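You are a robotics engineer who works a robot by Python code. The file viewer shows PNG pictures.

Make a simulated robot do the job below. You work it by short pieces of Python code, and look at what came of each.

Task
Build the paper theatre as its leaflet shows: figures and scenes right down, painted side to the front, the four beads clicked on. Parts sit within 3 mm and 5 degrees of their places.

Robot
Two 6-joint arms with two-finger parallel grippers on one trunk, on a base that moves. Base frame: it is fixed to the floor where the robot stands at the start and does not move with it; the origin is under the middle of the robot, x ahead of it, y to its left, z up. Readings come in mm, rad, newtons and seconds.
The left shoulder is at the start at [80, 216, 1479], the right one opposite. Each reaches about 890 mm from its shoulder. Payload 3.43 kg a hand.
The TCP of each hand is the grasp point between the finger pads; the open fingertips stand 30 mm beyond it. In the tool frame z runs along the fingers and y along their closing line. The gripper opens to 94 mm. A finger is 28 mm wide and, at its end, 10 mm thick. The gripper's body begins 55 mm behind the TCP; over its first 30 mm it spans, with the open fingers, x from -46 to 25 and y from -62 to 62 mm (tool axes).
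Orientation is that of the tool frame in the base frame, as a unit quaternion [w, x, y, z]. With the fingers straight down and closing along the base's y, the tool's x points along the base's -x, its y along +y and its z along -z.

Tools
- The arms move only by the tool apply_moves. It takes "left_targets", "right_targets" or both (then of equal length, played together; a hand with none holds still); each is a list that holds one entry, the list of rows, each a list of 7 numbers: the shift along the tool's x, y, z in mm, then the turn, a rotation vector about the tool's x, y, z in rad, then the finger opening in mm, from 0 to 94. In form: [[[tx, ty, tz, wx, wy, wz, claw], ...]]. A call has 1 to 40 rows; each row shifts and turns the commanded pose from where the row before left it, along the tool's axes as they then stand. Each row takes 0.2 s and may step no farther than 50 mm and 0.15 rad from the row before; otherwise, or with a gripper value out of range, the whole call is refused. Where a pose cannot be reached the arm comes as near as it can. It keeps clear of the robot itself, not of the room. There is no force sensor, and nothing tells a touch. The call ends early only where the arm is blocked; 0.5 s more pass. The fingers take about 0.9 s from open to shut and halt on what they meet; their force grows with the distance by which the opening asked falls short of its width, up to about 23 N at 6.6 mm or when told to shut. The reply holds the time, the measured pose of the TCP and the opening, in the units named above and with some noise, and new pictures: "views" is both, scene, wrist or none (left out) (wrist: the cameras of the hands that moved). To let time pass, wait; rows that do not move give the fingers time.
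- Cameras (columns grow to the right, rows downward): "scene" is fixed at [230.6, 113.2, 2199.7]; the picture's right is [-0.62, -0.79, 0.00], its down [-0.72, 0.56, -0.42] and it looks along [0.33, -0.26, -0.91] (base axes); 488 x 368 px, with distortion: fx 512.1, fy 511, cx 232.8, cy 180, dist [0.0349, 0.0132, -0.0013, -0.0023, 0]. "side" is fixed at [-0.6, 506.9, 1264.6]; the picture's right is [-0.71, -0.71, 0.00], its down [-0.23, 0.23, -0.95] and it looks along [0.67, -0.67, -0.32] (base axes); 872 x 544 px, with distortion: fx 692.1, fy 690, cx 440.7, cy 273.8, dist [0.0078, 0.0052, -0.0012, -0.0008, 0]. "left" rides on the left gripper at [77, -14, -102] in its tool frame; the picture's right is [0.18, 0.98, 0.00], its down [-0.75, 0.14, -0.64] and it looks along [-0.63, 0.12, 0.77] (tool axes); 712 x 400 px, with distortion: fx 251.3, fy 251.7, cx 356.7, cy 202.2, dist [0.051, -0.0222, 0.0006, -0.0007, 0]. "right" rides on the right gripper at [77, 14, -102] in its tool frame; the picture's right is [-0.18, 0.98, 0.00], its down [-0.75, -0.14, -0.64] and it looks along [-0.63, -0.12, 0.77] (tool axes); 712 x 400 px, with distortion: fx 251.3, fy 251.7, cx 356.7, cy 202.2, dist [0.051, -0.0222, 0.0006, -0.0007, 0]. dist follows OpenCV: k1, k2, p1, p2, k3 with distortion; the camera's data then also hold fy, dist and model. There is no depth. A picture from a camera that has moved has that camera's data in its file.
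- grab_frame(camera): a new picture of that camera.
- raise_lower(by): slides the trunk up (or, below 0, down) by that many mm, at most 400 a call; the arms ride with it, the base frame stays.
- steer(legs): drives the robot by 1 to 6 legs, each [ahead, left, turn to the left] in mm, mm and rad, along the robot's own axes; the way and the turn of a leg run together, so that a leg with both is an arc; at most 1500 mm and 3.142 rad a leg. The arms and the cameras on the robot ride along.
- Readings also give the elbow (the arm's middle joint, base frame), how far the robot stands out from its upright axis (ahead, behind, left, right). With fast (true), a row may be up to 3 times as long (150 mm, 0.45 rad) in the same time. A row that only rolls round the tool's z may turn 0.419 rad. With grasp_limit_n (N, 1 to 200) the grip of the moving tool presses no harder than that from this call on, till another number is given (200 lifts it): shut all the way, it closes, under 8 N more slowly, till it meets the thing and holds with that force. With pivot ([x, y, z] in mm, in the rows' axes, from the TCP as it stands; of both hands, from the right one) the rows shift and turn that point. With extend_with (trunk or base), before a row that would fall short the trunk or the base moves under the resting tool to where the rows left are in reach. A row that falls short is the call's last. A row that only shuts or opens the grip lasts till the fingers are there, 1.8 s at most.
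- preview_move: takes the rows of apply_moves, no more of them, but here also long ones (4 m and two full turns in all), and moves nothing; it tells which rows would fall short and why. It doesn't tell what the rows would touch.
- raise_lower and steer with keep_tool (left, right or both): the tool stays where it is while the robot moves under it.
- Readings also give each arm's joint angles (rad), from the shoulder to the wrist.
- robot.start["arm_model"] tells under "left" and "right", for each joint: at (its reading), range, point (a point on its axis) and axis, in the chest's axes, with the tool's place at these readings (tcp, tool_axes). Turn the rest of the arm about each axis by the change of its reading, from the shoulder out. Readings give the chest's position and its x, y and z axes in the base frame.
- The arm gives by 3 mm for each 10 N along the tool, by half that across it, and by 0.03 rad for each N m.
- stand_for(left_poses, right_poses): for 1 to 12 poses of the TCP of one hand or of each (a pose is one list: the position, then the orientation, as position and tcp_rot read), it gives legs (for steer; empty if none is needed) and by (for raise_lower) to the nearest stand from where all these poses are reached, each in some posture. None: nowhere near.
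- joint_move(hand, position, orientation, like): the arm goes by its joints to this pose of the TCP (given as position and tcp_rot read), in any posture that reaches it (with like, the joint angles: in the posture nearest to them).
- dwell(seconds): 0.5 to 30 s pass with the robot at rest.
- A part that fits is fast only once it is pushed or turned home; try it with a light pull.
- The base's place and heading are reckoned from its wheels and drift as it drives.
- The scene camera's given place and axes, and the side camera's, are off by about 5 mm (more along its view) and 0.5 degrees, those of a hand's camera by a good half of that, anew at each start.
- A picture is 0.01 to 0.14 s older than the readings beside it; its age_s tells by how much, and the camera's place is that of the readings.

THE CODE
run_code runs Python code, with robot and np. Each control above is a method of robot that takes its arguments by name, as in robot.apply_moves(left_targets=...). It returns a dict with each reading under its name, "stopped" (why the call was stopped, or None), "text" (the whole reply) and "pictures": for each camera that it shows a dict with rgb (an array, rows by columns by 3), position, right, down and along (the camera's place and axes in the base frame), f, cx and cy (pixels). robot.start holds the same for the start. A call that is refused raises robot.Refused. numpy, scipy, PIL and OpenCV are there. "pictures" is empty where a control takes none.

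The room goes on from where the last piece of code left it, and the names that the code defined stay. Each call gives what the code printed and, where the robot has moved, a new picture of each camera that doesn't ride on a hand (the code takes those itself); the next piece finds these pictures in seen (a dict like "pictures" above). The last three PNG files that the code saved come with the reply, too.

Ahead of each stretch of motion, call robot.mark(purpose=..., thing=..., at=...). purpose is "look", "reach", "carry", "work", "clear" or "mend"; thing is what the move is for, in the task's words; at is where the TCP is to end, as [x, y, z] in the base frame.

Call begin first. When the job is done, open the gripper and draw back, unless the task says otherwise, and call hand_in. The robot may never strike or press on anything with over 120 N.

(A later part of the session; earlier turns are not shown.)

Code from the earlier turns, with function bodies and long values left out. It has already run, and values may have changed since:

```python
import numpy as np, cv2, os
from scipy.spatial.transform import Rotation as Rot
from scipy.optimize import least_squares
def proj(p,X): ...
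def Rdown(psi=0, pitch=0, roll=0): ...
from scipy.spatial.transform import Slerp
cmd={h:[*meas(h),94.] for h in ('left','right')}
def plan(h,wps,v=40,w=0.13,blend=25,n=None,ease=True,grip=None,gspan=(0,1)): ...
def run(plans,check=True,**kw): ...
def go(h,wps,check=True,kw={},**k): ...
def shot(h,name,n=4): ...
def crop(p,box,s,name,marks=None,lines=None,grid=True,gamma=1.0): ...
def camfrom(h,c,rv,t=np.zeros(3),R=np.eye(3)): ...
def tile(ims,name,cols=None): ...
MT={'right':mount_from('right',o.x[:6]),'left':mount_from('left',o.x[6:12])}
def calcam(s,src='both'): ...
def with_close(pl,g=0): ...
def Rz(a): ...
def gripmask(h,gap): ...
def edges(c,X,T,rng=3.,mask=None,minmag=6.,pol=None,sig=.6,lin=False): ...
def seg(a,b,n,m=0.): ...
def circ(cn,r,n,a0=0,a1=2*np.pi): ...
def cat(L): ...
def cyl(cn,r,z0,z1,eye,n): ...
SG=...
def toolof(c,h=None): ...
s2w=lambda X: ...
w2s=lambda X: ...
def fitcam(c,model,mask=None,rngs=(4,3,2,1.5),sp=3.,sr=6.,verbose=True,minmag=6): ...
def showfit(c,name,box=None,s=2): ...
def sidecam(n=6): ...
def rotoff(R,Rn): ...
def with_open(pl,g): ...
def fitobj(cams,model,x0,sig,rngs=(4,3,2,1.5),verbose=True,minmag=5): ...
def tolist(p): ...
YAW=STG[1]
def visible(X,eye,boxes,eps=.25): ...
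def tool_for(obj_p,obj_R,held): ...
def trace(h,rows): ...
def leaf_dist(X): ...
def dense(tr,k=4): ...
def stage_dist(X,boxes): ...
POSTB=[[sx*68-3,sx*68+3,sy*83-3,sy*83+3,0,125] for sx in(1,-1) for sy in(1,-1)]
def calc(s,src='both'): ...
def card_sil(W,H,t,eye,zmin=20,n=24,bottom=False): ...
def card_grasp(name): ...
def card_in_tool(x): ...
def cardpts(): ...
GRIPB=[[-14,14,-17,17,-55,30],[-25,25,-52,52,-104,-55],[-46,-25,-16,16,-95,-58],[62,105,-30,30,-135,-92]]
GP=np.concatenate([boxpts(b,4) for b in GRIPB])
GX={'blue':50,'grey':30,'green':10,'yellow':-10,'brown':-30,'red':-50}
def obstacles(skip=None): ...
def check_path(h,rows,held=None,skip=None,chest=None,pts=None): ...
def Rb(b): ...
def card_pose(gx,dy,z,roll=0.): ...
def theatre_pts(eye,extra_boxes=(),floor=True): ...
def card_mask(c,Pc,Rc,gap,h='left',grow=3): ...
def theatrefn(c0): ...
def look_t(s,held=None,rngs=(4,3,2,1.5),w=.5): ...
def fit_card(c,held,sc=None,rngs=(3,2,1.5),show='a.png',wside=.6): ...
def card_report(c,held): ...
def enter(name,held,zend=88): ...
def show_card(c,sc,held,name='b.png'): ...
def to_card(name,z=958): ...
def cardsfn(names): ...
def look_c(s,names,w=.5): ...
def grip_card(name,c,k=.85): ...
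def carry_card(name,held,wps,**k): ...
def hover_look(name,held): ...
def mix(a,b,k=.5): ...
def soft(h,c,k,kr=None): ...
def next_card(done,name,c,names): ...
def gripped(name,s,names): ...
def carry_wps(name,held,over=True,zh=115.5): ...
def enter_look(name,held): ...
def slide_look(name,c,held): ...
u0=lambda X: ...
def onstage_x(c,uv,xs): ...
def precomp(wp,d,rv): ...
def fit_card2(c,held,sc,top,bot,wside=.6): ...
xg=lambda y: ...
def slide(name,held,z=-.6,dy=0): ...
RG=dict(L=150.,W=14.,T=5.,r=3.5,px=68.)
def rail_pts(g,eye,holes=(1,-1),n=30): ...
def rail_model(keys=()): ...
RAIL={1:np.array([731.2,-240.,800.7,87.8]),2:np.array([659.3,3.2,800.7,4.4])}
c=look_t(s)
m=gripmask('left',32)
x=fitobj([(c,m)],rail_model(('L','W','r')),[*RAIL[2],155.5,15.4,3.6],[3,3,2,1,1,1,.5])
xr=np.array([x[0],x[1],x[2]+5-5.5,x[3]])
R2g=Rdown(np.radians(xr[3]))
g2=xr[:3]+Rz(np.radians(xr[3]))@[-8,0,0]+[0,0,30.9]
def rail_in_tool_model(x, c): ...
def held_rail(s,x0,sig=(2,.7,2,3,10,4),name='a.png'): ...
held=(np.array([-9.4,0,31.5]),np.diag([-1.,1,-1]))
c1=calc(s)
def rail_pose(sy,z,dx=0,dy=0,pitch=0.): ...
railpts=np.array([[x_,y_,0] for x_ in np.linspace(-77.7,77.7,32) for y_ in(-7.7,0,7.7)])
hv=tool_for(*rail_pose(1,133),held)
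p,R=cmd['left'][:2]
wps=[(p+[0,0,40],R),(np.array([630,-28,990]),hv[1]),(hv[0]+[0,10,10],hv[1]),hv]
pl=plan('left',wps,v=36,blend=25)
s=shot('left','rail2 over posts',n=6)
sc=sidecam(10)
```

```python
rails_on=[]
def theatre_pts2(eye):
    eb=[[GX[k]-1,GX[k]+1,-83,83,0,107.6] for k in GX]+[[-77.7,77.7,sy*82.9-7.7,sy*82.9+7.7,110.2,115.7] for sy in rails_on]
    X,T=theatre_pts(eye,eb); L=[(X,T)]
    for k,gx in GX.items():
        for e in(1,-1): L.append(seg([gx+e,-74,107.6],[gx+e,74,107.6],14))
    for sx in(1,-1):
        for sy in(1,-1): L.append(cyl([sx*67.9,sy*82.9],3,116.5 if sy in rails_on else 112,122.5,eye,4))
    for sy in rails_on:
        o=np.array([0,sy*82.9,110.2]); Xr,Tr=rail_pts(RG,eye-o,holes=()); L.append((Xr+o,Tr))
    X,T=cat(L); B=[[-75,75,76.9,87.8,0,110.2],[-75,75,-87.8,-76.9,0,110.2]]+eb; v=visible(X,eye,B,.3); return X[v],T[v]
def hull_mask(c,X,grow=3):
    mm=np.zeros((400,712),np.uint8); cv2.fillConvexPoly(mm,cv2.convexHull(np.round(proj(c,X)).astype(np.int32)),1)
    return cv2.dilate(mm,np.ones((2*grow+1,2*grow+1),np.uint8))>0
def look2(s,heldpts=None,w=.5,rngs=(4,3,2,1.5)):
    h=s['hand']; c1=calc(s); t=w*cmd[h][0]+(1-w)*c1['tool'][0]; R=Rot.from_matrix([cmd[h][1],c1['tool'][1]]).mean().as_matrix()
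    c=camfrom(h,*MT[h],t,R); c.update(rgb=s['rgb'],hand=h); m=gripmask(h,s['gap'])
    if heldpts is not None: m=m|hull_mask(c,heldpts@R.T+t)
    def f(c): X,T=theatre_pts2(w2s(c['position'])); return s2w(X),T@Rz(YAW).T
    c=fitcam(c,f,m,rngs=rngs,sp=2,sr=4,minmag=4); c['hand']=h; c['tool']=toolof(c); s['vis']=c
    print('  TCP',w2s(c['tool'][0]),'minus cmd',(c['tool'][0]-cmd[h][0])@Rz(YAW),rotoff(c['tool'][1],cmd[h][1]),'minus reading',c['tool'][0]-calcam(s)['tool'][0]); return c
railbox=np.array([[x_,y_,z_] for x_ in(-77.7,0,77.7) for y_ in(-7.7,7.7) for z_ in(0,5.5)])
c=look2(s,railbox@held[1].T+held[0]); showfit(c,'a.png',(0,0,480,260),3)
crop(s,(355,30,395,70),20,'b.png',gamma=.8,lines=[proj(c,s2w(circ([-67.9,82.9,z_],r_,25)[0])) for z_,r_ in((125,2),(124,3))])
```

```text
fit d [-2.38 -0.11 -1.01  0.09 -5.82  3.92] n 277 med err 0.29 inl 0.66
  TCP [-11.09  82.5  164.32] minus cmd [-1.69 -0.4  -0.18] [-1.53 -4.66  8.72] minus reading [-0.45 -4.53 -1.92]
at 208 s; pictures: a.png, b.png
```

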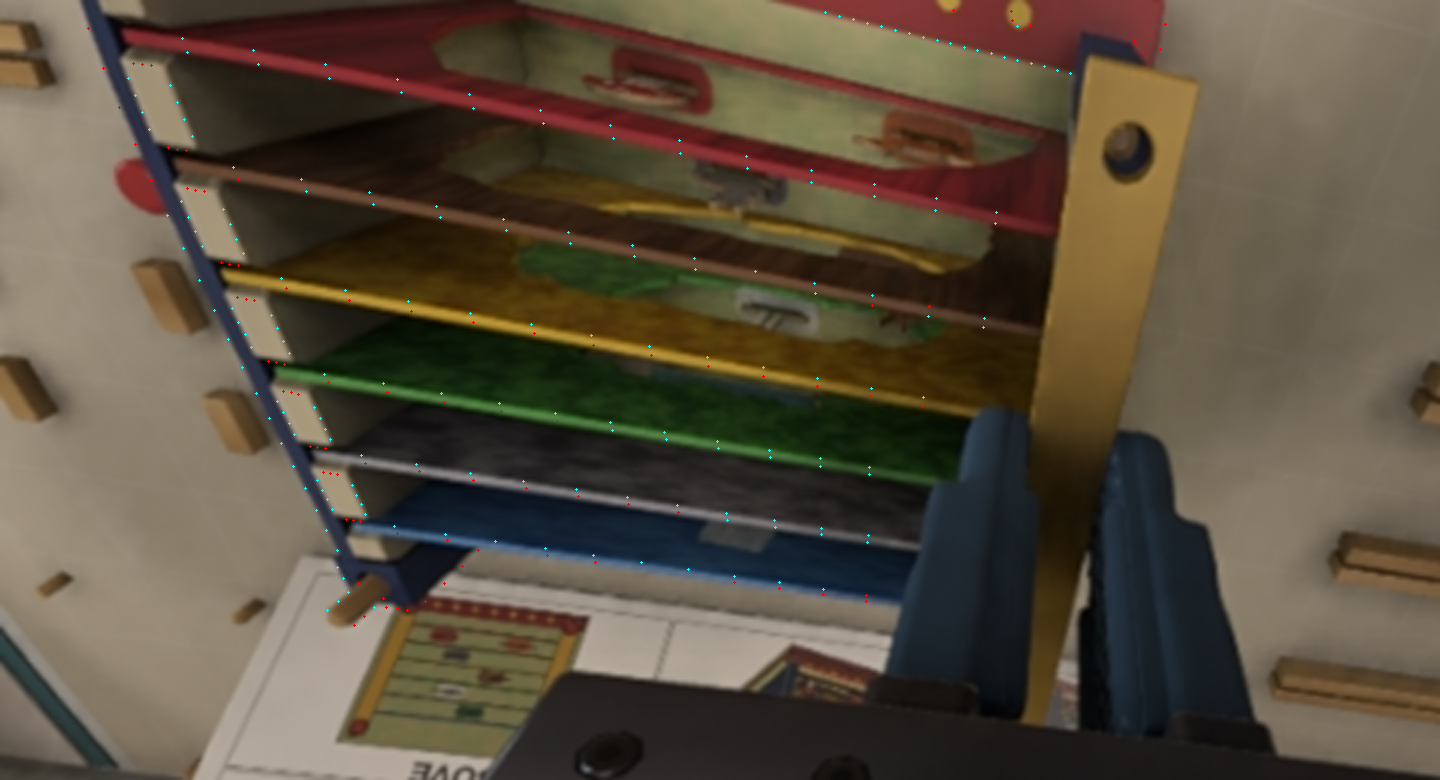

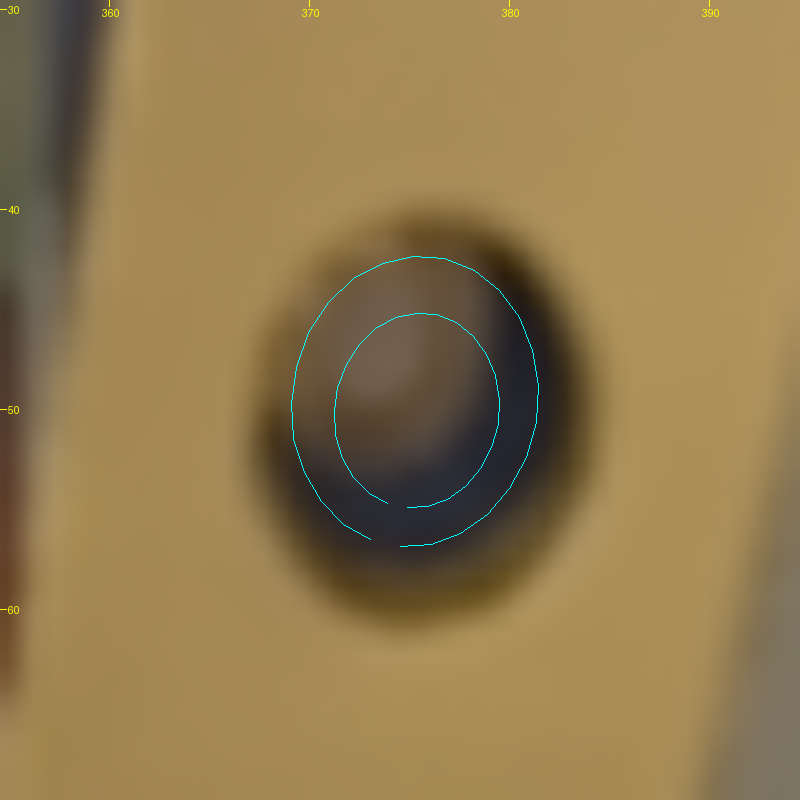

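```python
def theatre_pts2(eye):
    eb=[[GX[k]-1,GX[k]+1,-83,83,0,107.6] for k in GX]+[[-77.7,77.7,sy*82.9-7.7,sy*82.9+7.7,110.2,115.7] for sy in rails_on]
    X,T=theatre_pts(eye,eb); L=[(X,T)]
    for sx in(1,-1):
        for sy in(1,-1):
            if (sx,sy) not in beads_on: L.append(cyl([sx*67.9,sy*82.9],3,116.5 if sy in rails_on else 112,122.5,eye,4))
    for sy in rails_on:
        o=np.array([0,sy*82.9,110.2]); Xr,Tr=rail_pts(RG,eye-o,holes=()); L.append((Xr+o,Tr))
    X,T=cat(L); B=[[-75,75,76.9,87.8,0,110.2],[-75,75,-87.8,-76.9,0,110.2]]+eb; v=visible(X,eye,B,.3); return X[v],T[v]
beads_on=[]
def joint_rail(s,held,sc,sy,post_uv=None,wside=.8,w=.5,show=True,sig=(1.5,.3,1.5,5,12,3)):
    h=s['hand']; c1=calc(s); t0=w*cmd[h][0]+(1-w)*c1['tool'][0]; R0_=Rot.from_matrix([cmd[h][1],c1['tool'][1]]).mean().as_matrix()
    rv=lambda v:Rot.from_rotvec(np.array(v)/1000).as_matrix()
    def st(x):
        t=t0+x[:3]; R=rv(x[3:6])@R0_; hp=held[0]+x[6:9]; hR=held[1]@rv(x[9:12]); c=camfrom(h,*MT[h],t,R); return t,R,hp,hR,c
    base=dict(rgb=s['rgb']); x=np.zeros(12); gm=gripmask(h,s['gap']); post=s2w([-67.9,sy*82.9,124.6])
    def img(c): c.update(base); return c
    for rng in(4,3,2,1.5):
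        t,R,hp,hR,c=st(x); img(c); Pr=t+R@hp; Rr=R@hR
        X,T=theatre_pts2(w2s(c['position'])); X=s2w(X); T=T@Rz(YAW).T
        A_=edges(c,X,T,rng,gm|hull_mask(c,railbox@Rr.T+Pr),4); base.update({k:v for k,v in c.items() if k.startswith('_sm')})
        Xh,Th=rail_pts(RG,(c['position']-Pr)@Rr,n=60); B_=edges(c,Xh@Rr.T+Pr,Th@Rr.T,rng,gm,5)
        Xs,Ts=rail_pts(RG,(sc['position']-Pr)@Rr,n=40); Xw=Xs@Rr.T+Pr; g=s['gap']/2
        vis=visible((Xw-t)@R,(sc['position']-t)@R,[[-17,17,g+.3,g+18,-60,32],[-17,17,-g-18,-g-.3,-60,32]],0); Xs,Ts=Xs[vis],Ts[vis]
        C_=edges(sc,Xs@Rr.T+Pr,Ts@Rr.T,min(rng,2),None,5)
        def f(x):
            t,R,hp,hR,c=st(x); Pr=t+R@hp; Rr=R@hR; r=[]
            for cc,Q,(ok,m,n,_),ww in((c,X,A_,.6),(c,Xh@Rr.T+Pr,B_,.8),(sc,Xs@Rr.T+Pr,C_,wside)): r.append(ww*((proj(cc,Q[ok])-m[ok])*n[ok]).sum(1)/.25)
            r=np.concatenate(r); k=max(1,rng-1); r=np.sign(r)*k*np.sqrt(np.log1p(r*r/k/k))
            e=[] if post_uv is None else (proj(c,post)[0]-post_uv)/.15
            return np.r_[r,x/np.r_[2,2,2,4,4,4,sig],e]
        o=least_squares(f,x); x=o.x
    t,R,hp,hR,c=st(x); img(c); c.update(hand=h,tool=(t,R)); Pr=t+R@hp; Rr=R@hR; s['vis']=c
    ok,m,n,_=A_; c['fit']=(X[ok],m[ok],((proj(c,X[ok])-m[ok])*n[ok]).sum(1))
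    ok,m,n,_=C_; Q=(Xs@Rr.T+Pr)[ok]; sc['fit']=(Q,m[ok],((proj(sc,Q)-m[ok])*n[ok]).sum(1))
    print('held',hp,x[9:],'minus cmd',(t-cmd[h][0])@Rz(YAW),rotoff(R,cmd[h][1]),'minus reading',t-calcam(s)['tool'][0],'med',np.median(np.abs(c['fit'][2])),np.median(np.abs(sc['fit'][2])))
    print('holes (bottom) minus posts',[w2s(Pr+Rr@[k*67.9,0,0])-[k*67.9,sy*82.9,0] for k in(-1,1)],'rot',rotoff(Rr,Rz(YAW)))
    if show:
        showfit(c,'a.png',(0,0,712,260),2); u=proj(sc,Pr)[0].astype(int); uh=proj(c,post)[0].astype(int)
        tile([showfit(sc,None,(u[0]-55,u[1]-35,u[0]+55,u[1]+45),9),crop(c,(uh[0]-20,uh[1]-20,uh[0]+20,uh[1]+20),18,None,gamma=.8,lines=[proj(c,s2w(circ([-67.9,sy*82.9,z_],r_,25)[0])) for z_,r_ in((125,2),(124,3))])],'b.png')
    return c,(hp,hR)
c,h2=joint_rail(s,held,sc,1,np.array([373.1,46.2]))
```

```text
held [-9.27 -0.08 31.4 ] [-7.72  1.11  1.51] minus cmd [-0.3   0.84  0.36] [-4.96  2.84  4.3 ] minus reading [ 0.98 -3.32 -1.37] med 0.1801027127932012 0.1286886309596437
holes (bottom) minus posts [array([ -0.51,   0.25, 133.7 ]), array([ -0.51,   1.04, 133.18])] rot [-12.65   4.15   5.82]
at 208 s; pictures: a.png, b.png
```

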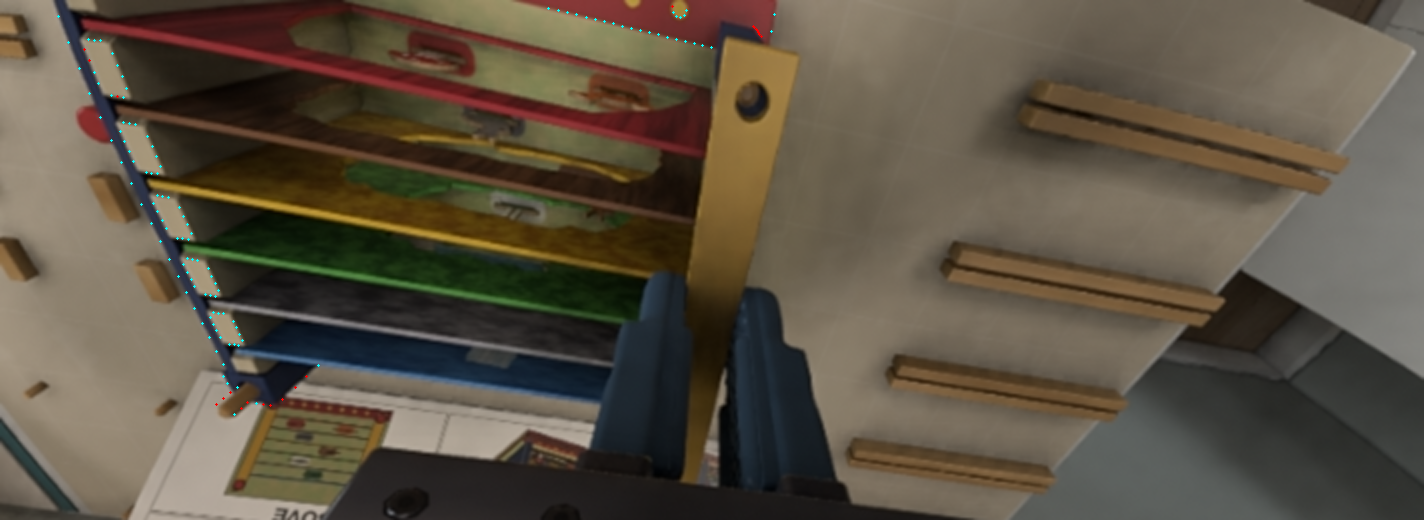

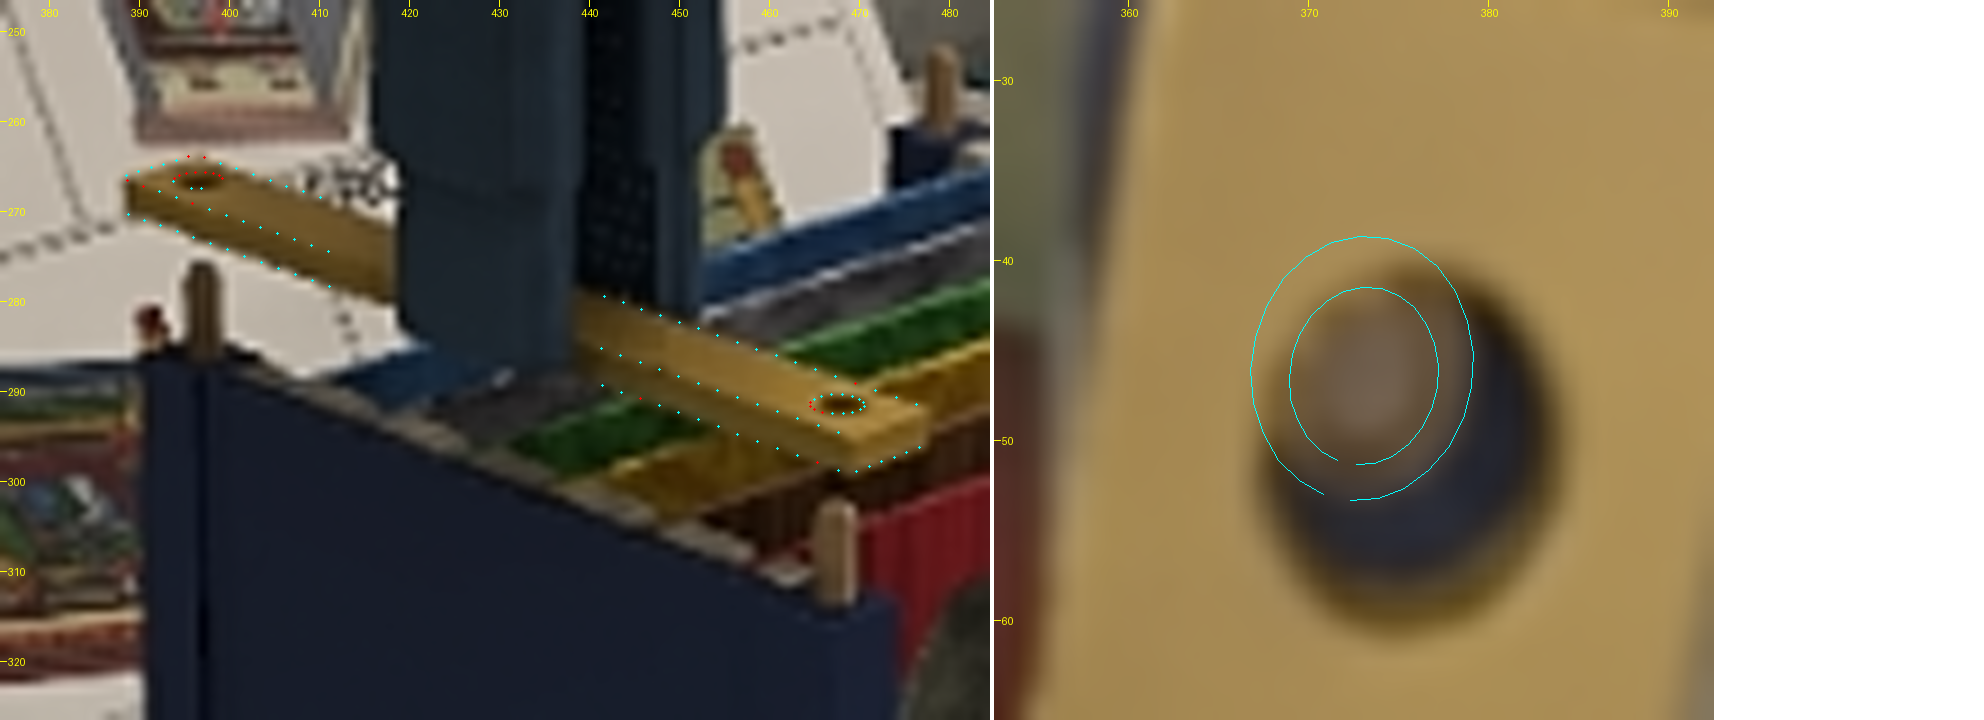

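```python
held=(h2[0],held[1]); soft('left',c,.7,.7)
wps=[tool_for(*rail_pose(1,127),held),tool_for(*rail_pose(1,119),held)]
robot.mark(purpose='carry',thing='rail',at=tolist(wps[-1][0])); go('left',wps,v=4,blend=2)
s=shot('left','rail2 entering',n=5); sc=sidecam(8); c,h2=joint_rail(s,held,sc,1)
```

```text
left t 209.6 at [606.7 -89.  972.5] off cmd [-0.58  2.8   0.1 ] gap 15.0 q [-0.862, 0.309, 0.0, 1.429, -0.002, -1.74, 0.841] chest z 1494.8 stopped None
shot 102 rail2 entering cam in tool [  75.48  -12.86 -101.42]
held [-9.19 -0.08 31.32] [-8.93  4.91  1.09] minus cmd [ 0.09  0.96 -1.43] [-2.48 -2.64  6.8 ] minus reading [-0.08 -2.43 -1.25] med 0.19626957036195858 0.18745894191663712
holes (bottom) minus posts [array([  0.1 ,   0.42, 117.83]), array([  0.1 ,   1.48, 117.53])] rot [-11.29   2.48   7.87]
at 210 s; pictures: scene, side, a.png, b.png
```

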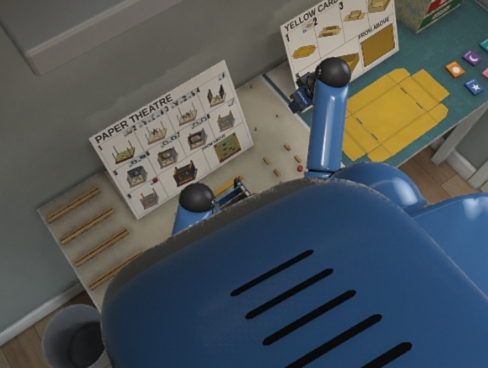

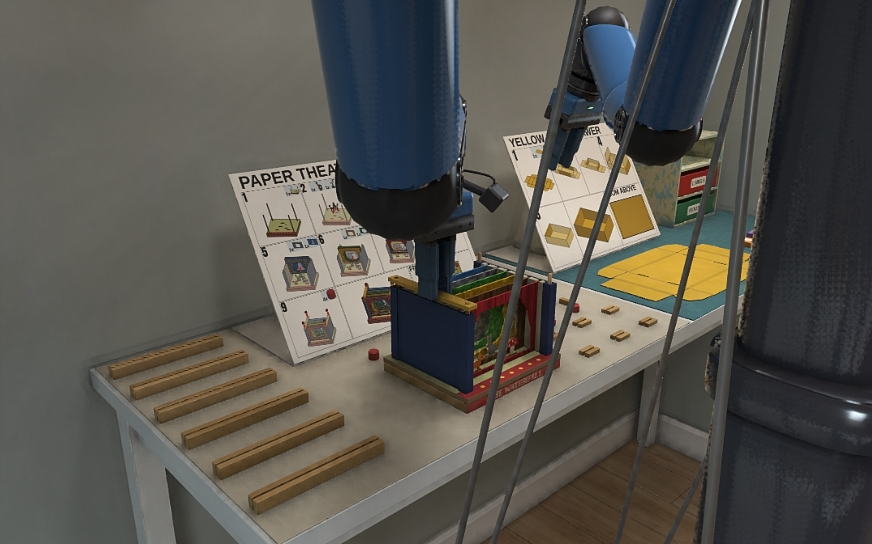

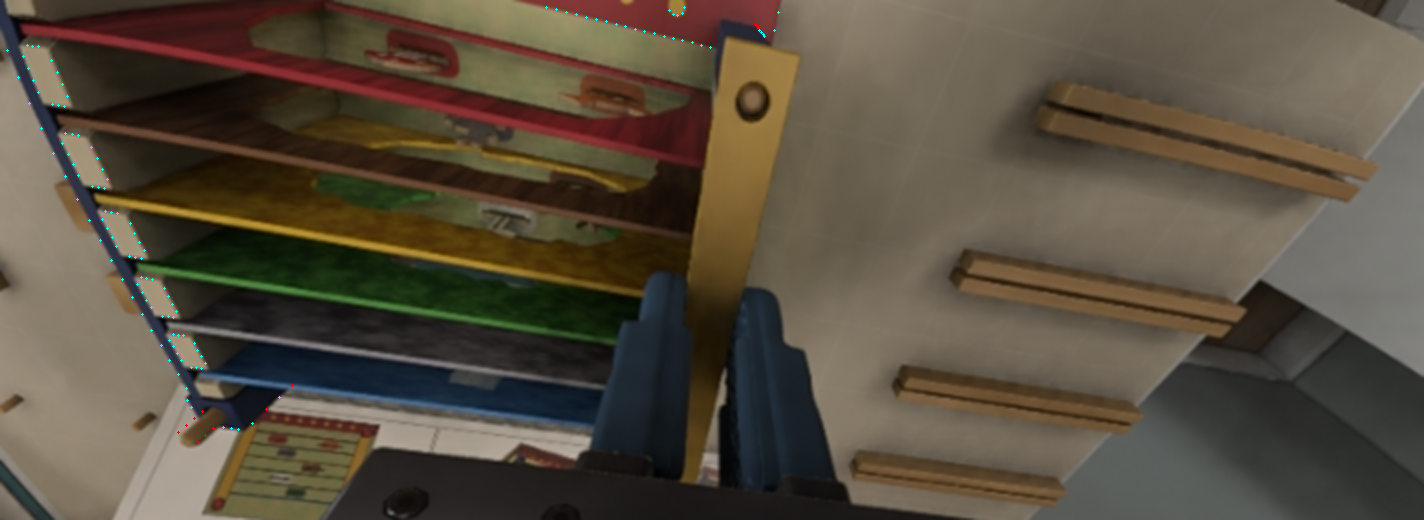

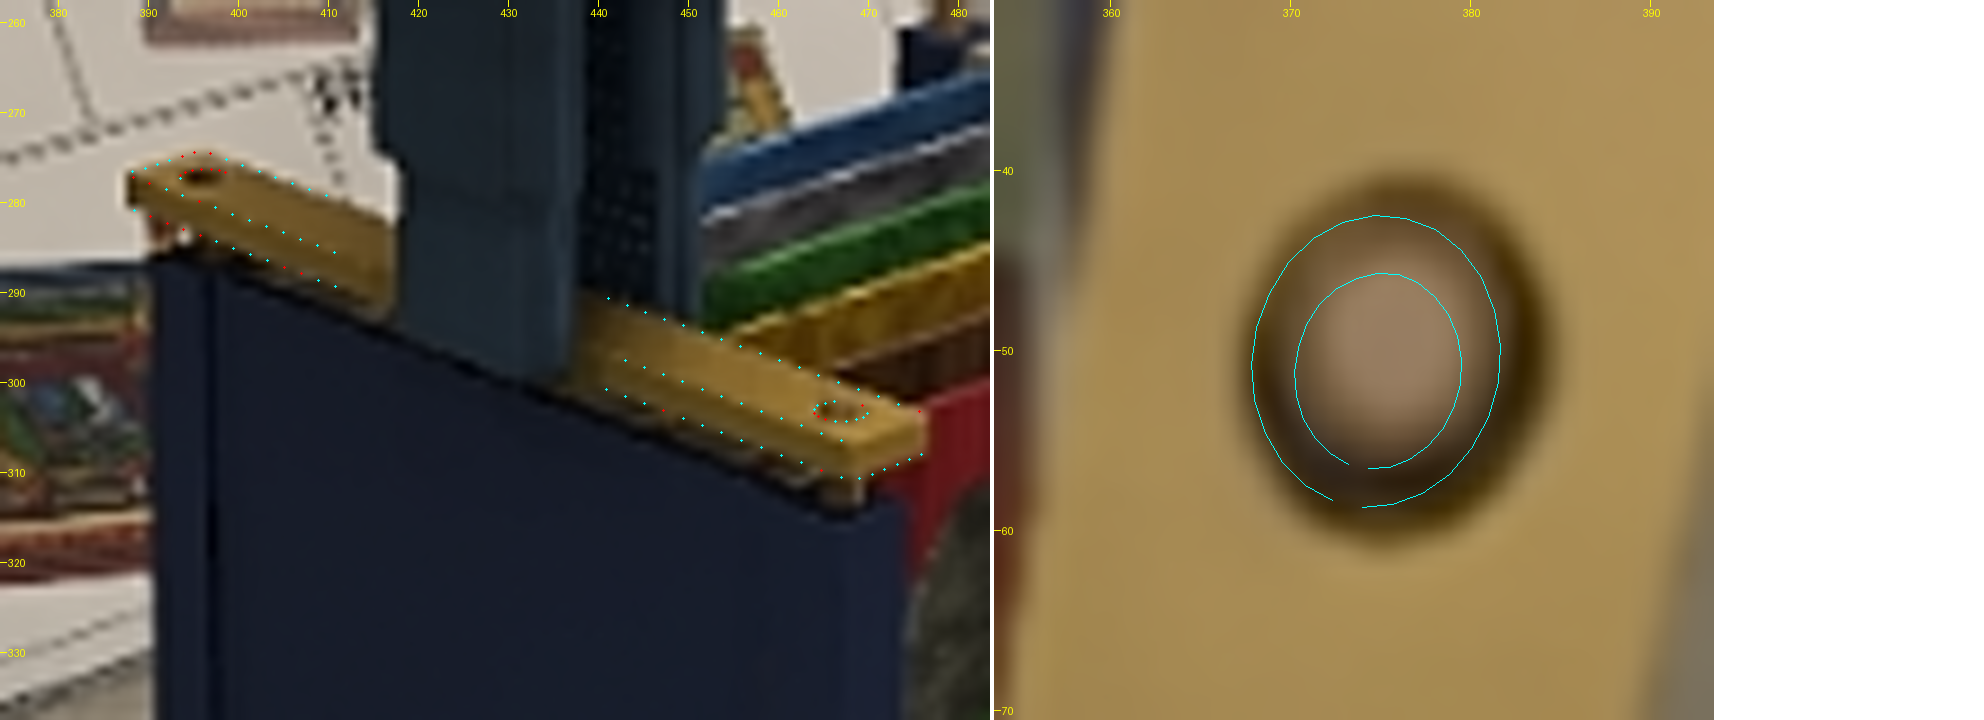

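```python
soft('left',c,.5,.6)
wp=tool_for(*rail_pose(1,109.4),held)
robot.mark(purpose='carry',thing='rail',at=tolist(wp[0])); go('left',[wp],v=4)
s=shot('left','rail2 down',n=5); sc=sidecam(8); c,h2=joint_rail(s,held,sc,1)
```

```text
left t 210.7 at [607.1 -88.7 965.2] off cmd [-0.18  3.1   2.4 ] gap 15.0 q [-0.864, 0.311, 0.0, 1.405, -0.003, -1.719, 0.834] chest z 1495.2 stopped None
shot 103 rail2 down cam in tool [  75.9   -12.27 -101.22]
held [-9.2  -0.09 30.91] [-9.16  4.81  2.04] minus cmd [0.18 1.18 0.73] [-2.15 -3.66 -1.52] minus reading [-0.18 -2.7  -1.28] med 0.21028993937566975 0.1137921431775039
holes (bottom) minus posts [array([  0.23,   1.06, 110.73]), array([  0.23,   1.13, 110.58])] rot [-11.18   1.41   0.5 ]
at 211 s; pictures: scene, side, a.png, b.png
```

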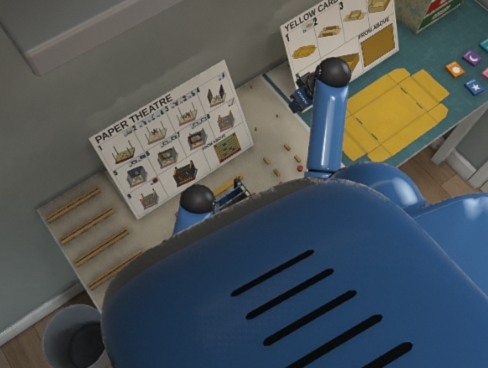

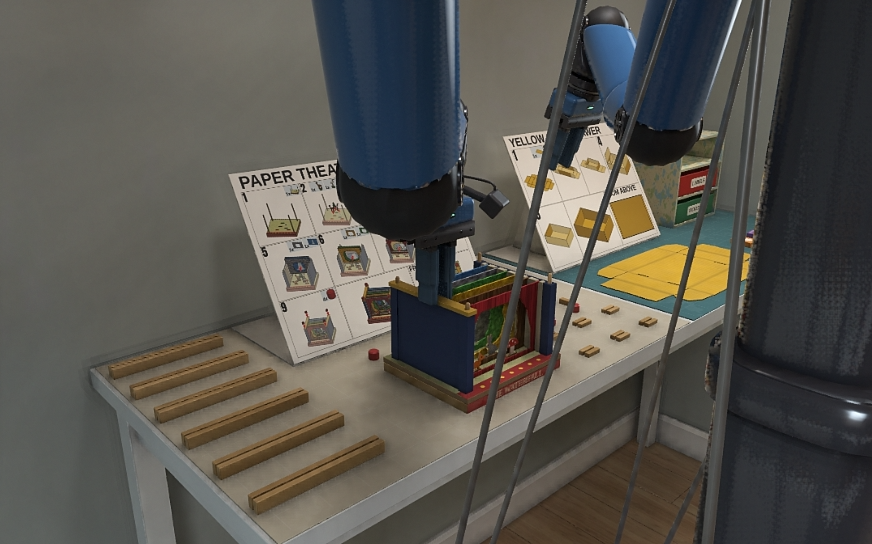

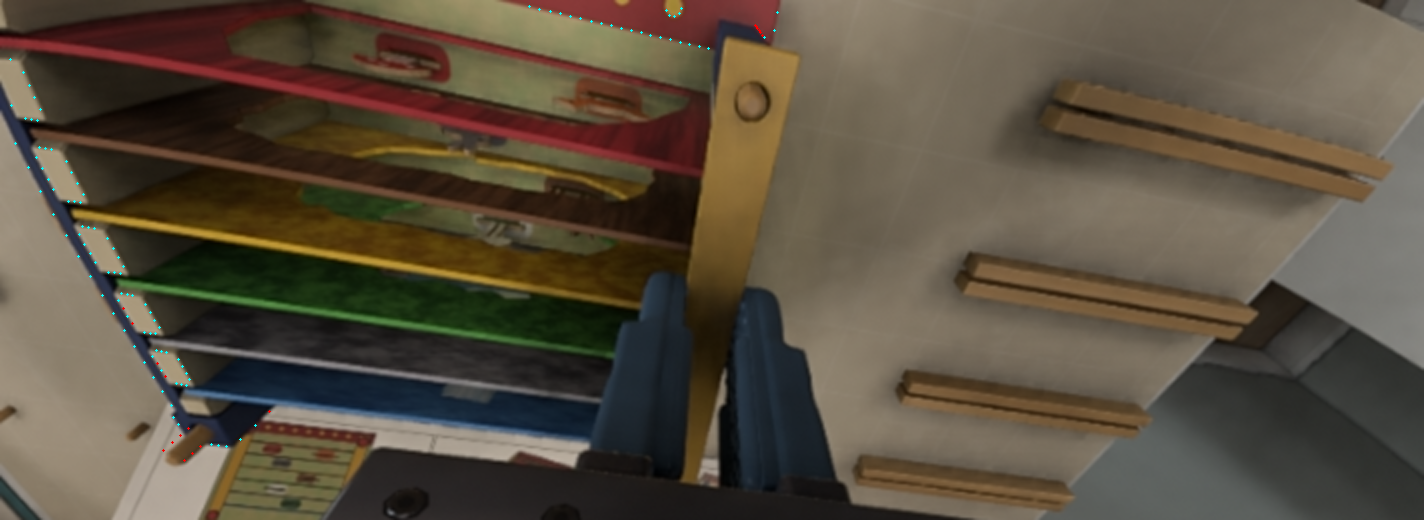

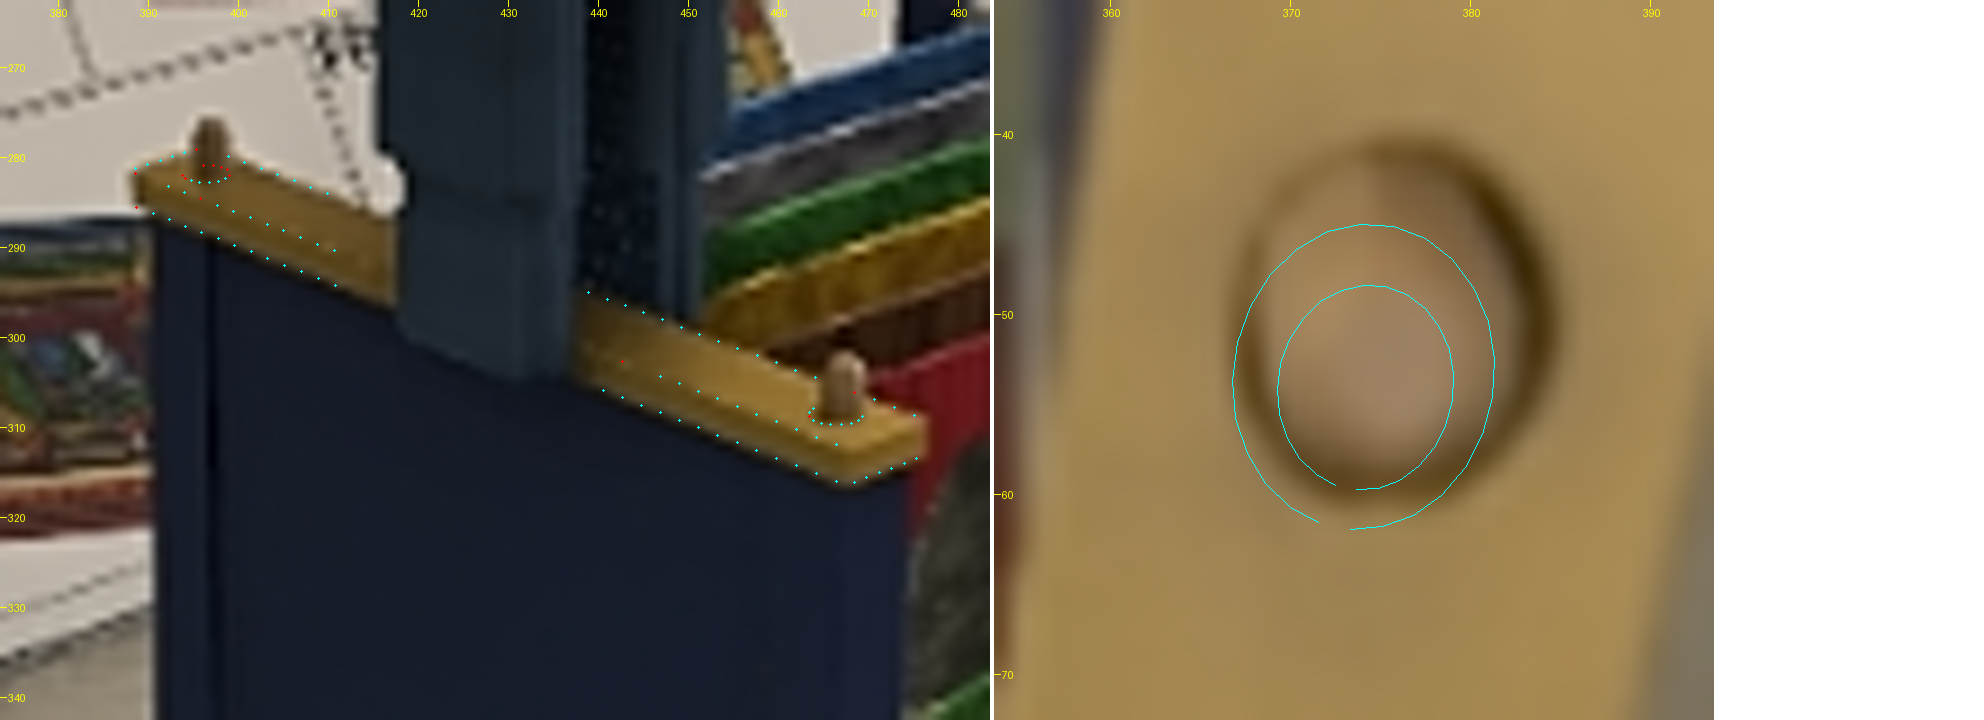

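```python
soft('left',c,.5,.5); rails_on.append(1); POSTB_=POSTB
def obstacles(skip=None):
    B=[[-75,75,76,90,0,110.2],[-75,75,-90,-76,0,110.2],[-51,51,-83,83,0,107.6]]+POSTB+[[-77.7,77.7,sy*82.9-7.7,sy*82.9+7.7,110.2,115.7] for sy in rails_on]
    B+=[[sx*67.9-7.5,sx*67.9+7.5,sy*82.9-7.5,sy*82.9+7.5,115,129] for sx,sy in beads_on]+[[-88,82,-104,104,-21,0]]
    return B,[]
print(SG); print(GRIPB)
psi1=np.radians(RAIL[1][3]-180); R1g=Rdown(psi1); g1=RAIL[1][:3]+Rz(np.radians(RAIL[1][3]))@[27,0,0]+[0,0,30.9]; print(g1)
for dz in(0,35,68): print(dz,stage_dist(GP@R1g.T+g1+[0,0,dz],obstacles()[0]),leaf_dist(GP@R1g.T+g1+[0,0,dz]).min())
p,R=cmd['right'][:2]; Sl=Slerp([0,1],Rot.from_matrix([R,R1g]))
wR=[(np.array([732,-262,1012]),Sl(.85).as_matrix()),(g1+[3,0,130],R1g),(g1+[2,0,68],R1g)]
plR=plan('right',wR,grip=32,blend=25,w=.14); n=len(plR[0]); print(n); check_path('right',plR[0])
p,R=cmd['left'][:2]; wL=[(p+[0,0,35],R),(np.array([760,200,1020]),Rdown(0))]
g=cmd['left'][2]; cmd['left'][2]=26; plL=with_open(plan('left',wL,n=n-1,blend=15),26); cmd['left'][2]=g; check_path('left',plL[0])
print(robot.preview_move(left_targets=[plL[0]],right_targets=[plR[0]])['text'])
for (a,_),(b,_) in zip(trace('left',plL[0]),trace('right',plR[0])): print(a,b)
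```

```text
{'y0': 14, 'y1': -12, 'y2': 22, 'y3': -20, 'y4': -40, 'y5': 36, 'sw': 1.4756700508179852, 'sl': 8.449393083753613, 'pw': 6.549375238501665, 'pl': 13.511533227817035, 'hx': 84.92495961263567, 'hy': 97.7825703836015, 'band': -64.43755495707171, 'dx': -74.60792441398853, 'dp': 19.562798691631084, 'dr': 3.002886712269723, 'px': 67.9, 'py': 82.9, 'pr': 2.93}
[[-14, 14, -17, 17, -55, 30], [-25, 25, -52, 52, -104, -55], [-46, -25, -16, 16, -95, -58], [62, 105, -30, 30, -135, -92]]
[ 732.24 -213.02  831.6 ]
0 13.270505823228586 45.11928043392855
35 15.641466092916161 54.46590371168318
68 22.122085742231558 70.87600089157421
15
q6 [1.76 1.76 1.76 1.76 1.77 1.79 1.8  1.81 1.83 1.84 1.82 1.77 1.68 1.59 1.54]
d max 584.0110402048142
hand theatre 22 (row 14, end 22) scenes 999 leaflet 69
q6 [1.7  1.75 1.82 1.83 1.85 1.86 1.87 1.88 1.89 1.89 1.89 1.89 1.89 1.89 1.88]
d max 570.4446501217268
hand theatre 0 (row 0, end 275) scenes 999 leaflet 171
every row is in reach
[607.39 -91.21 963.16] [ 705.64 -476.36 1076.64]
[607.39 -91.21 979.01] [ 708.37 -454.16 1069.95]
[612.08 -82.25 998.36] [ 711.1  -431.96 1063.26]
[ 625.21  -57.21 1000.71] [ 713.83 -409.77 1056.56]
[ 638.55  -31.74 1002.62] [ 716.56 -387.57 1049.87]
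[ 651.9    -6.28 1004.53] [ 719.29 -365.37 1043.17]
[ 665.24   19.19 1006.44] [ 722.02 -343.17 1036.48]
[ 678.59   44.66 1008.35] [ 724.75 -320.98 1029.79]
[ 691.94   70.12 1010.26] [ 727.48 -298.78 1023.09]
[ 705.28   95.59 1012.17] [ 730.38 -274.7  1015.1 ]
[ 718.63  121.06 1014.08] [ 732.68 -251.01 1000.14]
[ 731.97  146.52 1015.99] [ 734.35 -226.33  974.9 ]
[ 745.32  171.99 1017.9 ] [ 734.9  -213.21  941.8 ]
[ 755.33  191.09 1019.33] [ 734.45 -213.02  913.05]
[ 760.  200. 1020.] [ 734.24 -213.02  899.6 ]
at 211 s; pictures: scene, side
```

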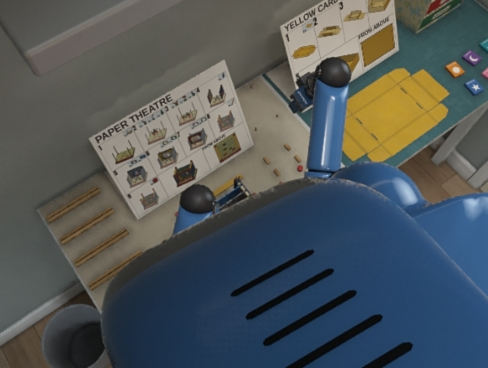

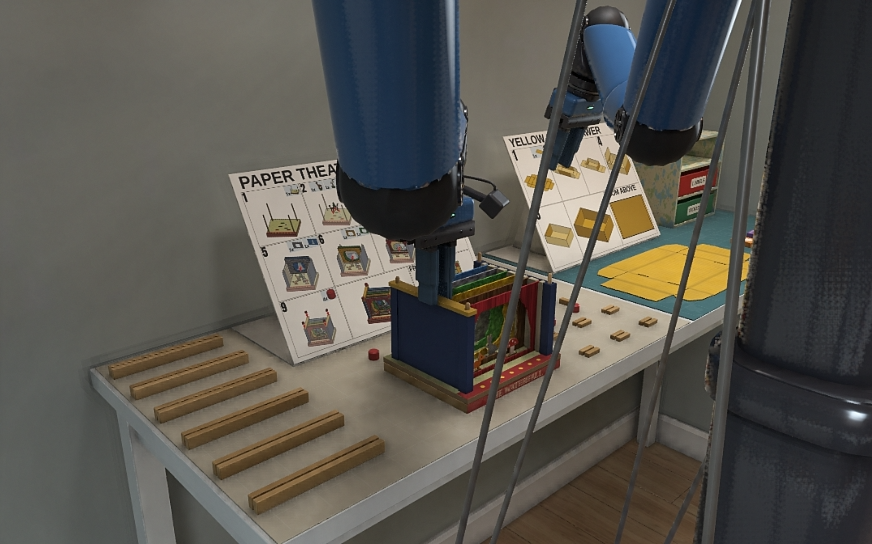

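```python
plR=plan('right',wR,grip=32,blend=25,w=.14); n=len(plR[0]); plR=with_open(plR,cmd['right'][2])
cmd['left'][2]=26; plL=with_open(plan('left',wL,n=n,blend=15),26)
robot.mark(purpose='clear',thing='rail',at=tolist(wL[-1][0]))
r=run({'left':([plL[0][0]],[*cmd['left'][:2],26])})
robot.mark(purpose='reach',thing='second rail',at=tolist(wR[-1][0]))
r=run({'left':(plL[0][1:],plL[1]),'right':(plR[0][1:],plR[1])})
s=shot('right','rail1 hover',n=5); c=look2(s); m=gripmask('right',32); showfit(c,'a.png',(0,0,712,300),2)
x=fitobj([(c,m)],rail_model(),RAIL[1],[3,3,1,1]); showfit(c,'b.png',(300,0,400,260),4)
```

```text
left t 211.4 at [606.5 -87.2 962.7] off cmd [-0.89  4.01 -0.46] gap 25.9 q [-0.862, 0.305, 0.0, 1.407, -0.003, -1.714, 0.833] chest z 1493.7 stopped None
left t 215.0 at [ 757.9  203.9 1019.5] off cmd [-2.1  3.9 -0.5] gap 26.1 q [-0.136, 0.311, 0.0, 1.581, -0.003, -1.897, 0.131] chest z 1493.8 stopped None
right t 215.0 at [ 734.8 -209.   896.5] off cmd [ 0.56  4.02 -3.1 ] gap 32.3 q [0.098, 0.222, 0.0, 1.321, -0.002, -1.543, 1.513] chest z 1493.8 stopped None
shot 104 rail1 hover cam in tool [  78.98   14.22 -102.84]
fit d [ 0.24  0.81 -0.45  2.63  0.59 -7.54] n 29 med err 0.05 inl 0.97
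  TCP [121.59 -33.7   75.11] minus cmd [ 0.67  1.07 -2.49] [ 2.65  1.91 -6.98] minus reading [ 0.01 -3.96  0.19]
obj [ 730.44 -239.16  799.63   87.97] n 104 med 0.15 inl 0.94
at 215 s; pictures: scene, side, a.png, b.png
```

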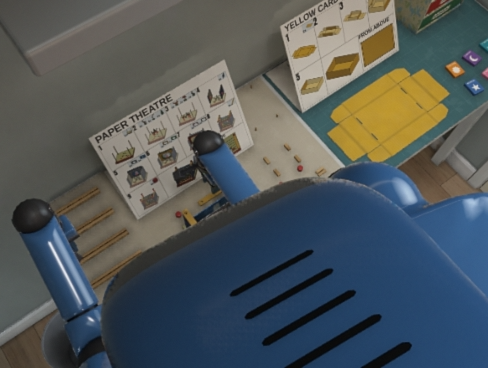

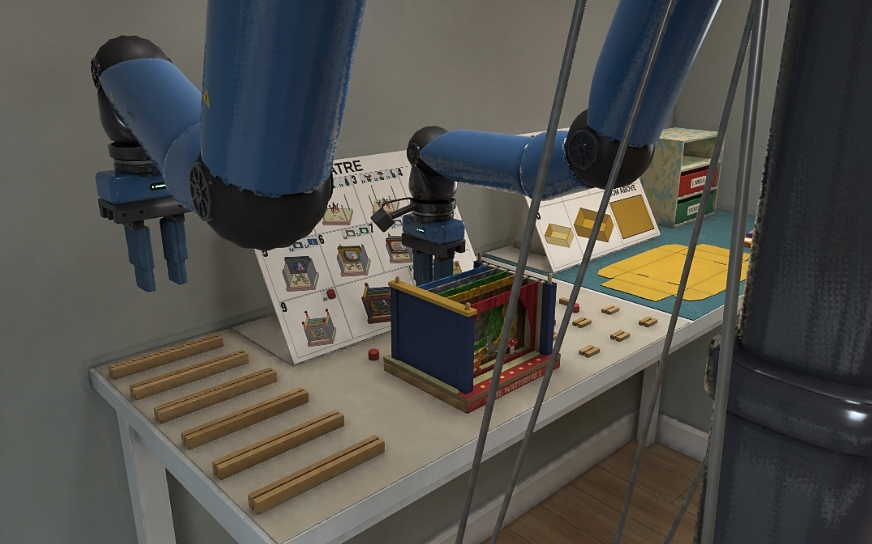

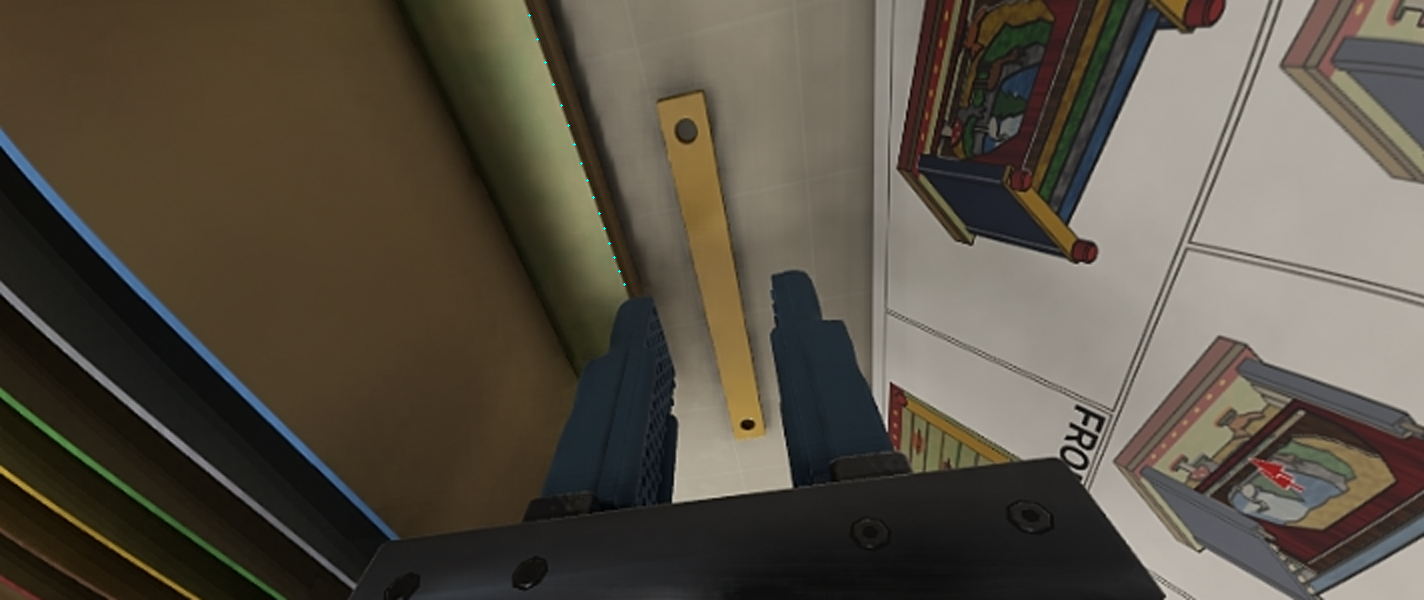

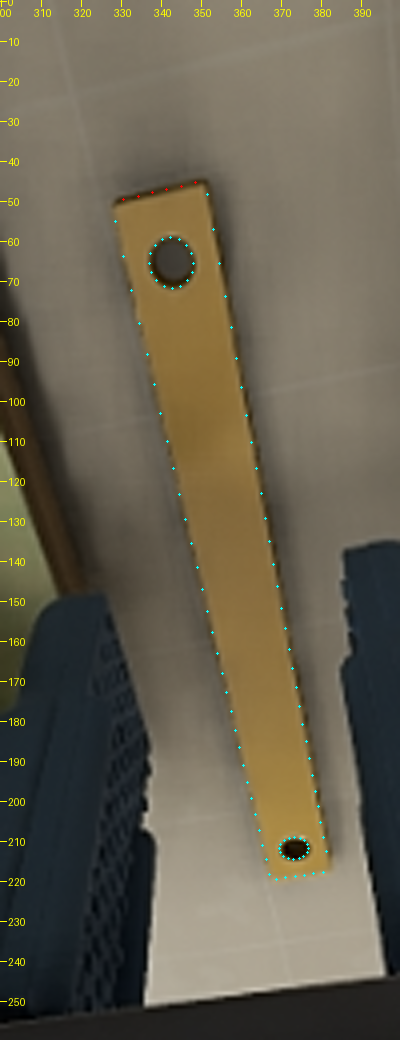

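```python
xr=x.copy(); soft('right',c,.85,.7)
R1g=Rdown(np.radians(xr[3]-180)); g1=xr[:3]+Rz(np.radians(xr[3]))@[27,0,0]+[0,0,31.0]
print(stage_dist(GP@R1g.T+g1,obstacles()[0]))
robot.mark(purpose='reach',thing='second rail',at=tolist(g1))
r=run({'right':with_close(plan('right',[(g1+[0.5,0,30],R1g),(g1,R1g)],v=14,grip=25,gspan=(.2,.6),blend=10))})
s=shot('right','rail1 gripped',n=5)
xh,held=held_rail(s,[-27,0,31,0,0,0],sig=(2,.7,1.5,3,5,4))
```

```text
11.916781567801724
right t 217.3 at [ 729.4 -208.   832.1] off cmd [-2.    4.18  1.47] gap 15.0 q [0.098, 0.258, 0.0, 1.054, -0.005, -1.312, 1.506] chest z 1494.2 stopped None
shot 105 rail1 gripped cam in tool [  76.63   14.83 -101.39]
obj [-26.88  -0.29  31.    -0.96   0.86   0.3 ] n 53 med 0.12 inl 0.96
at 217 s; pictures: scene, side, a.png
```

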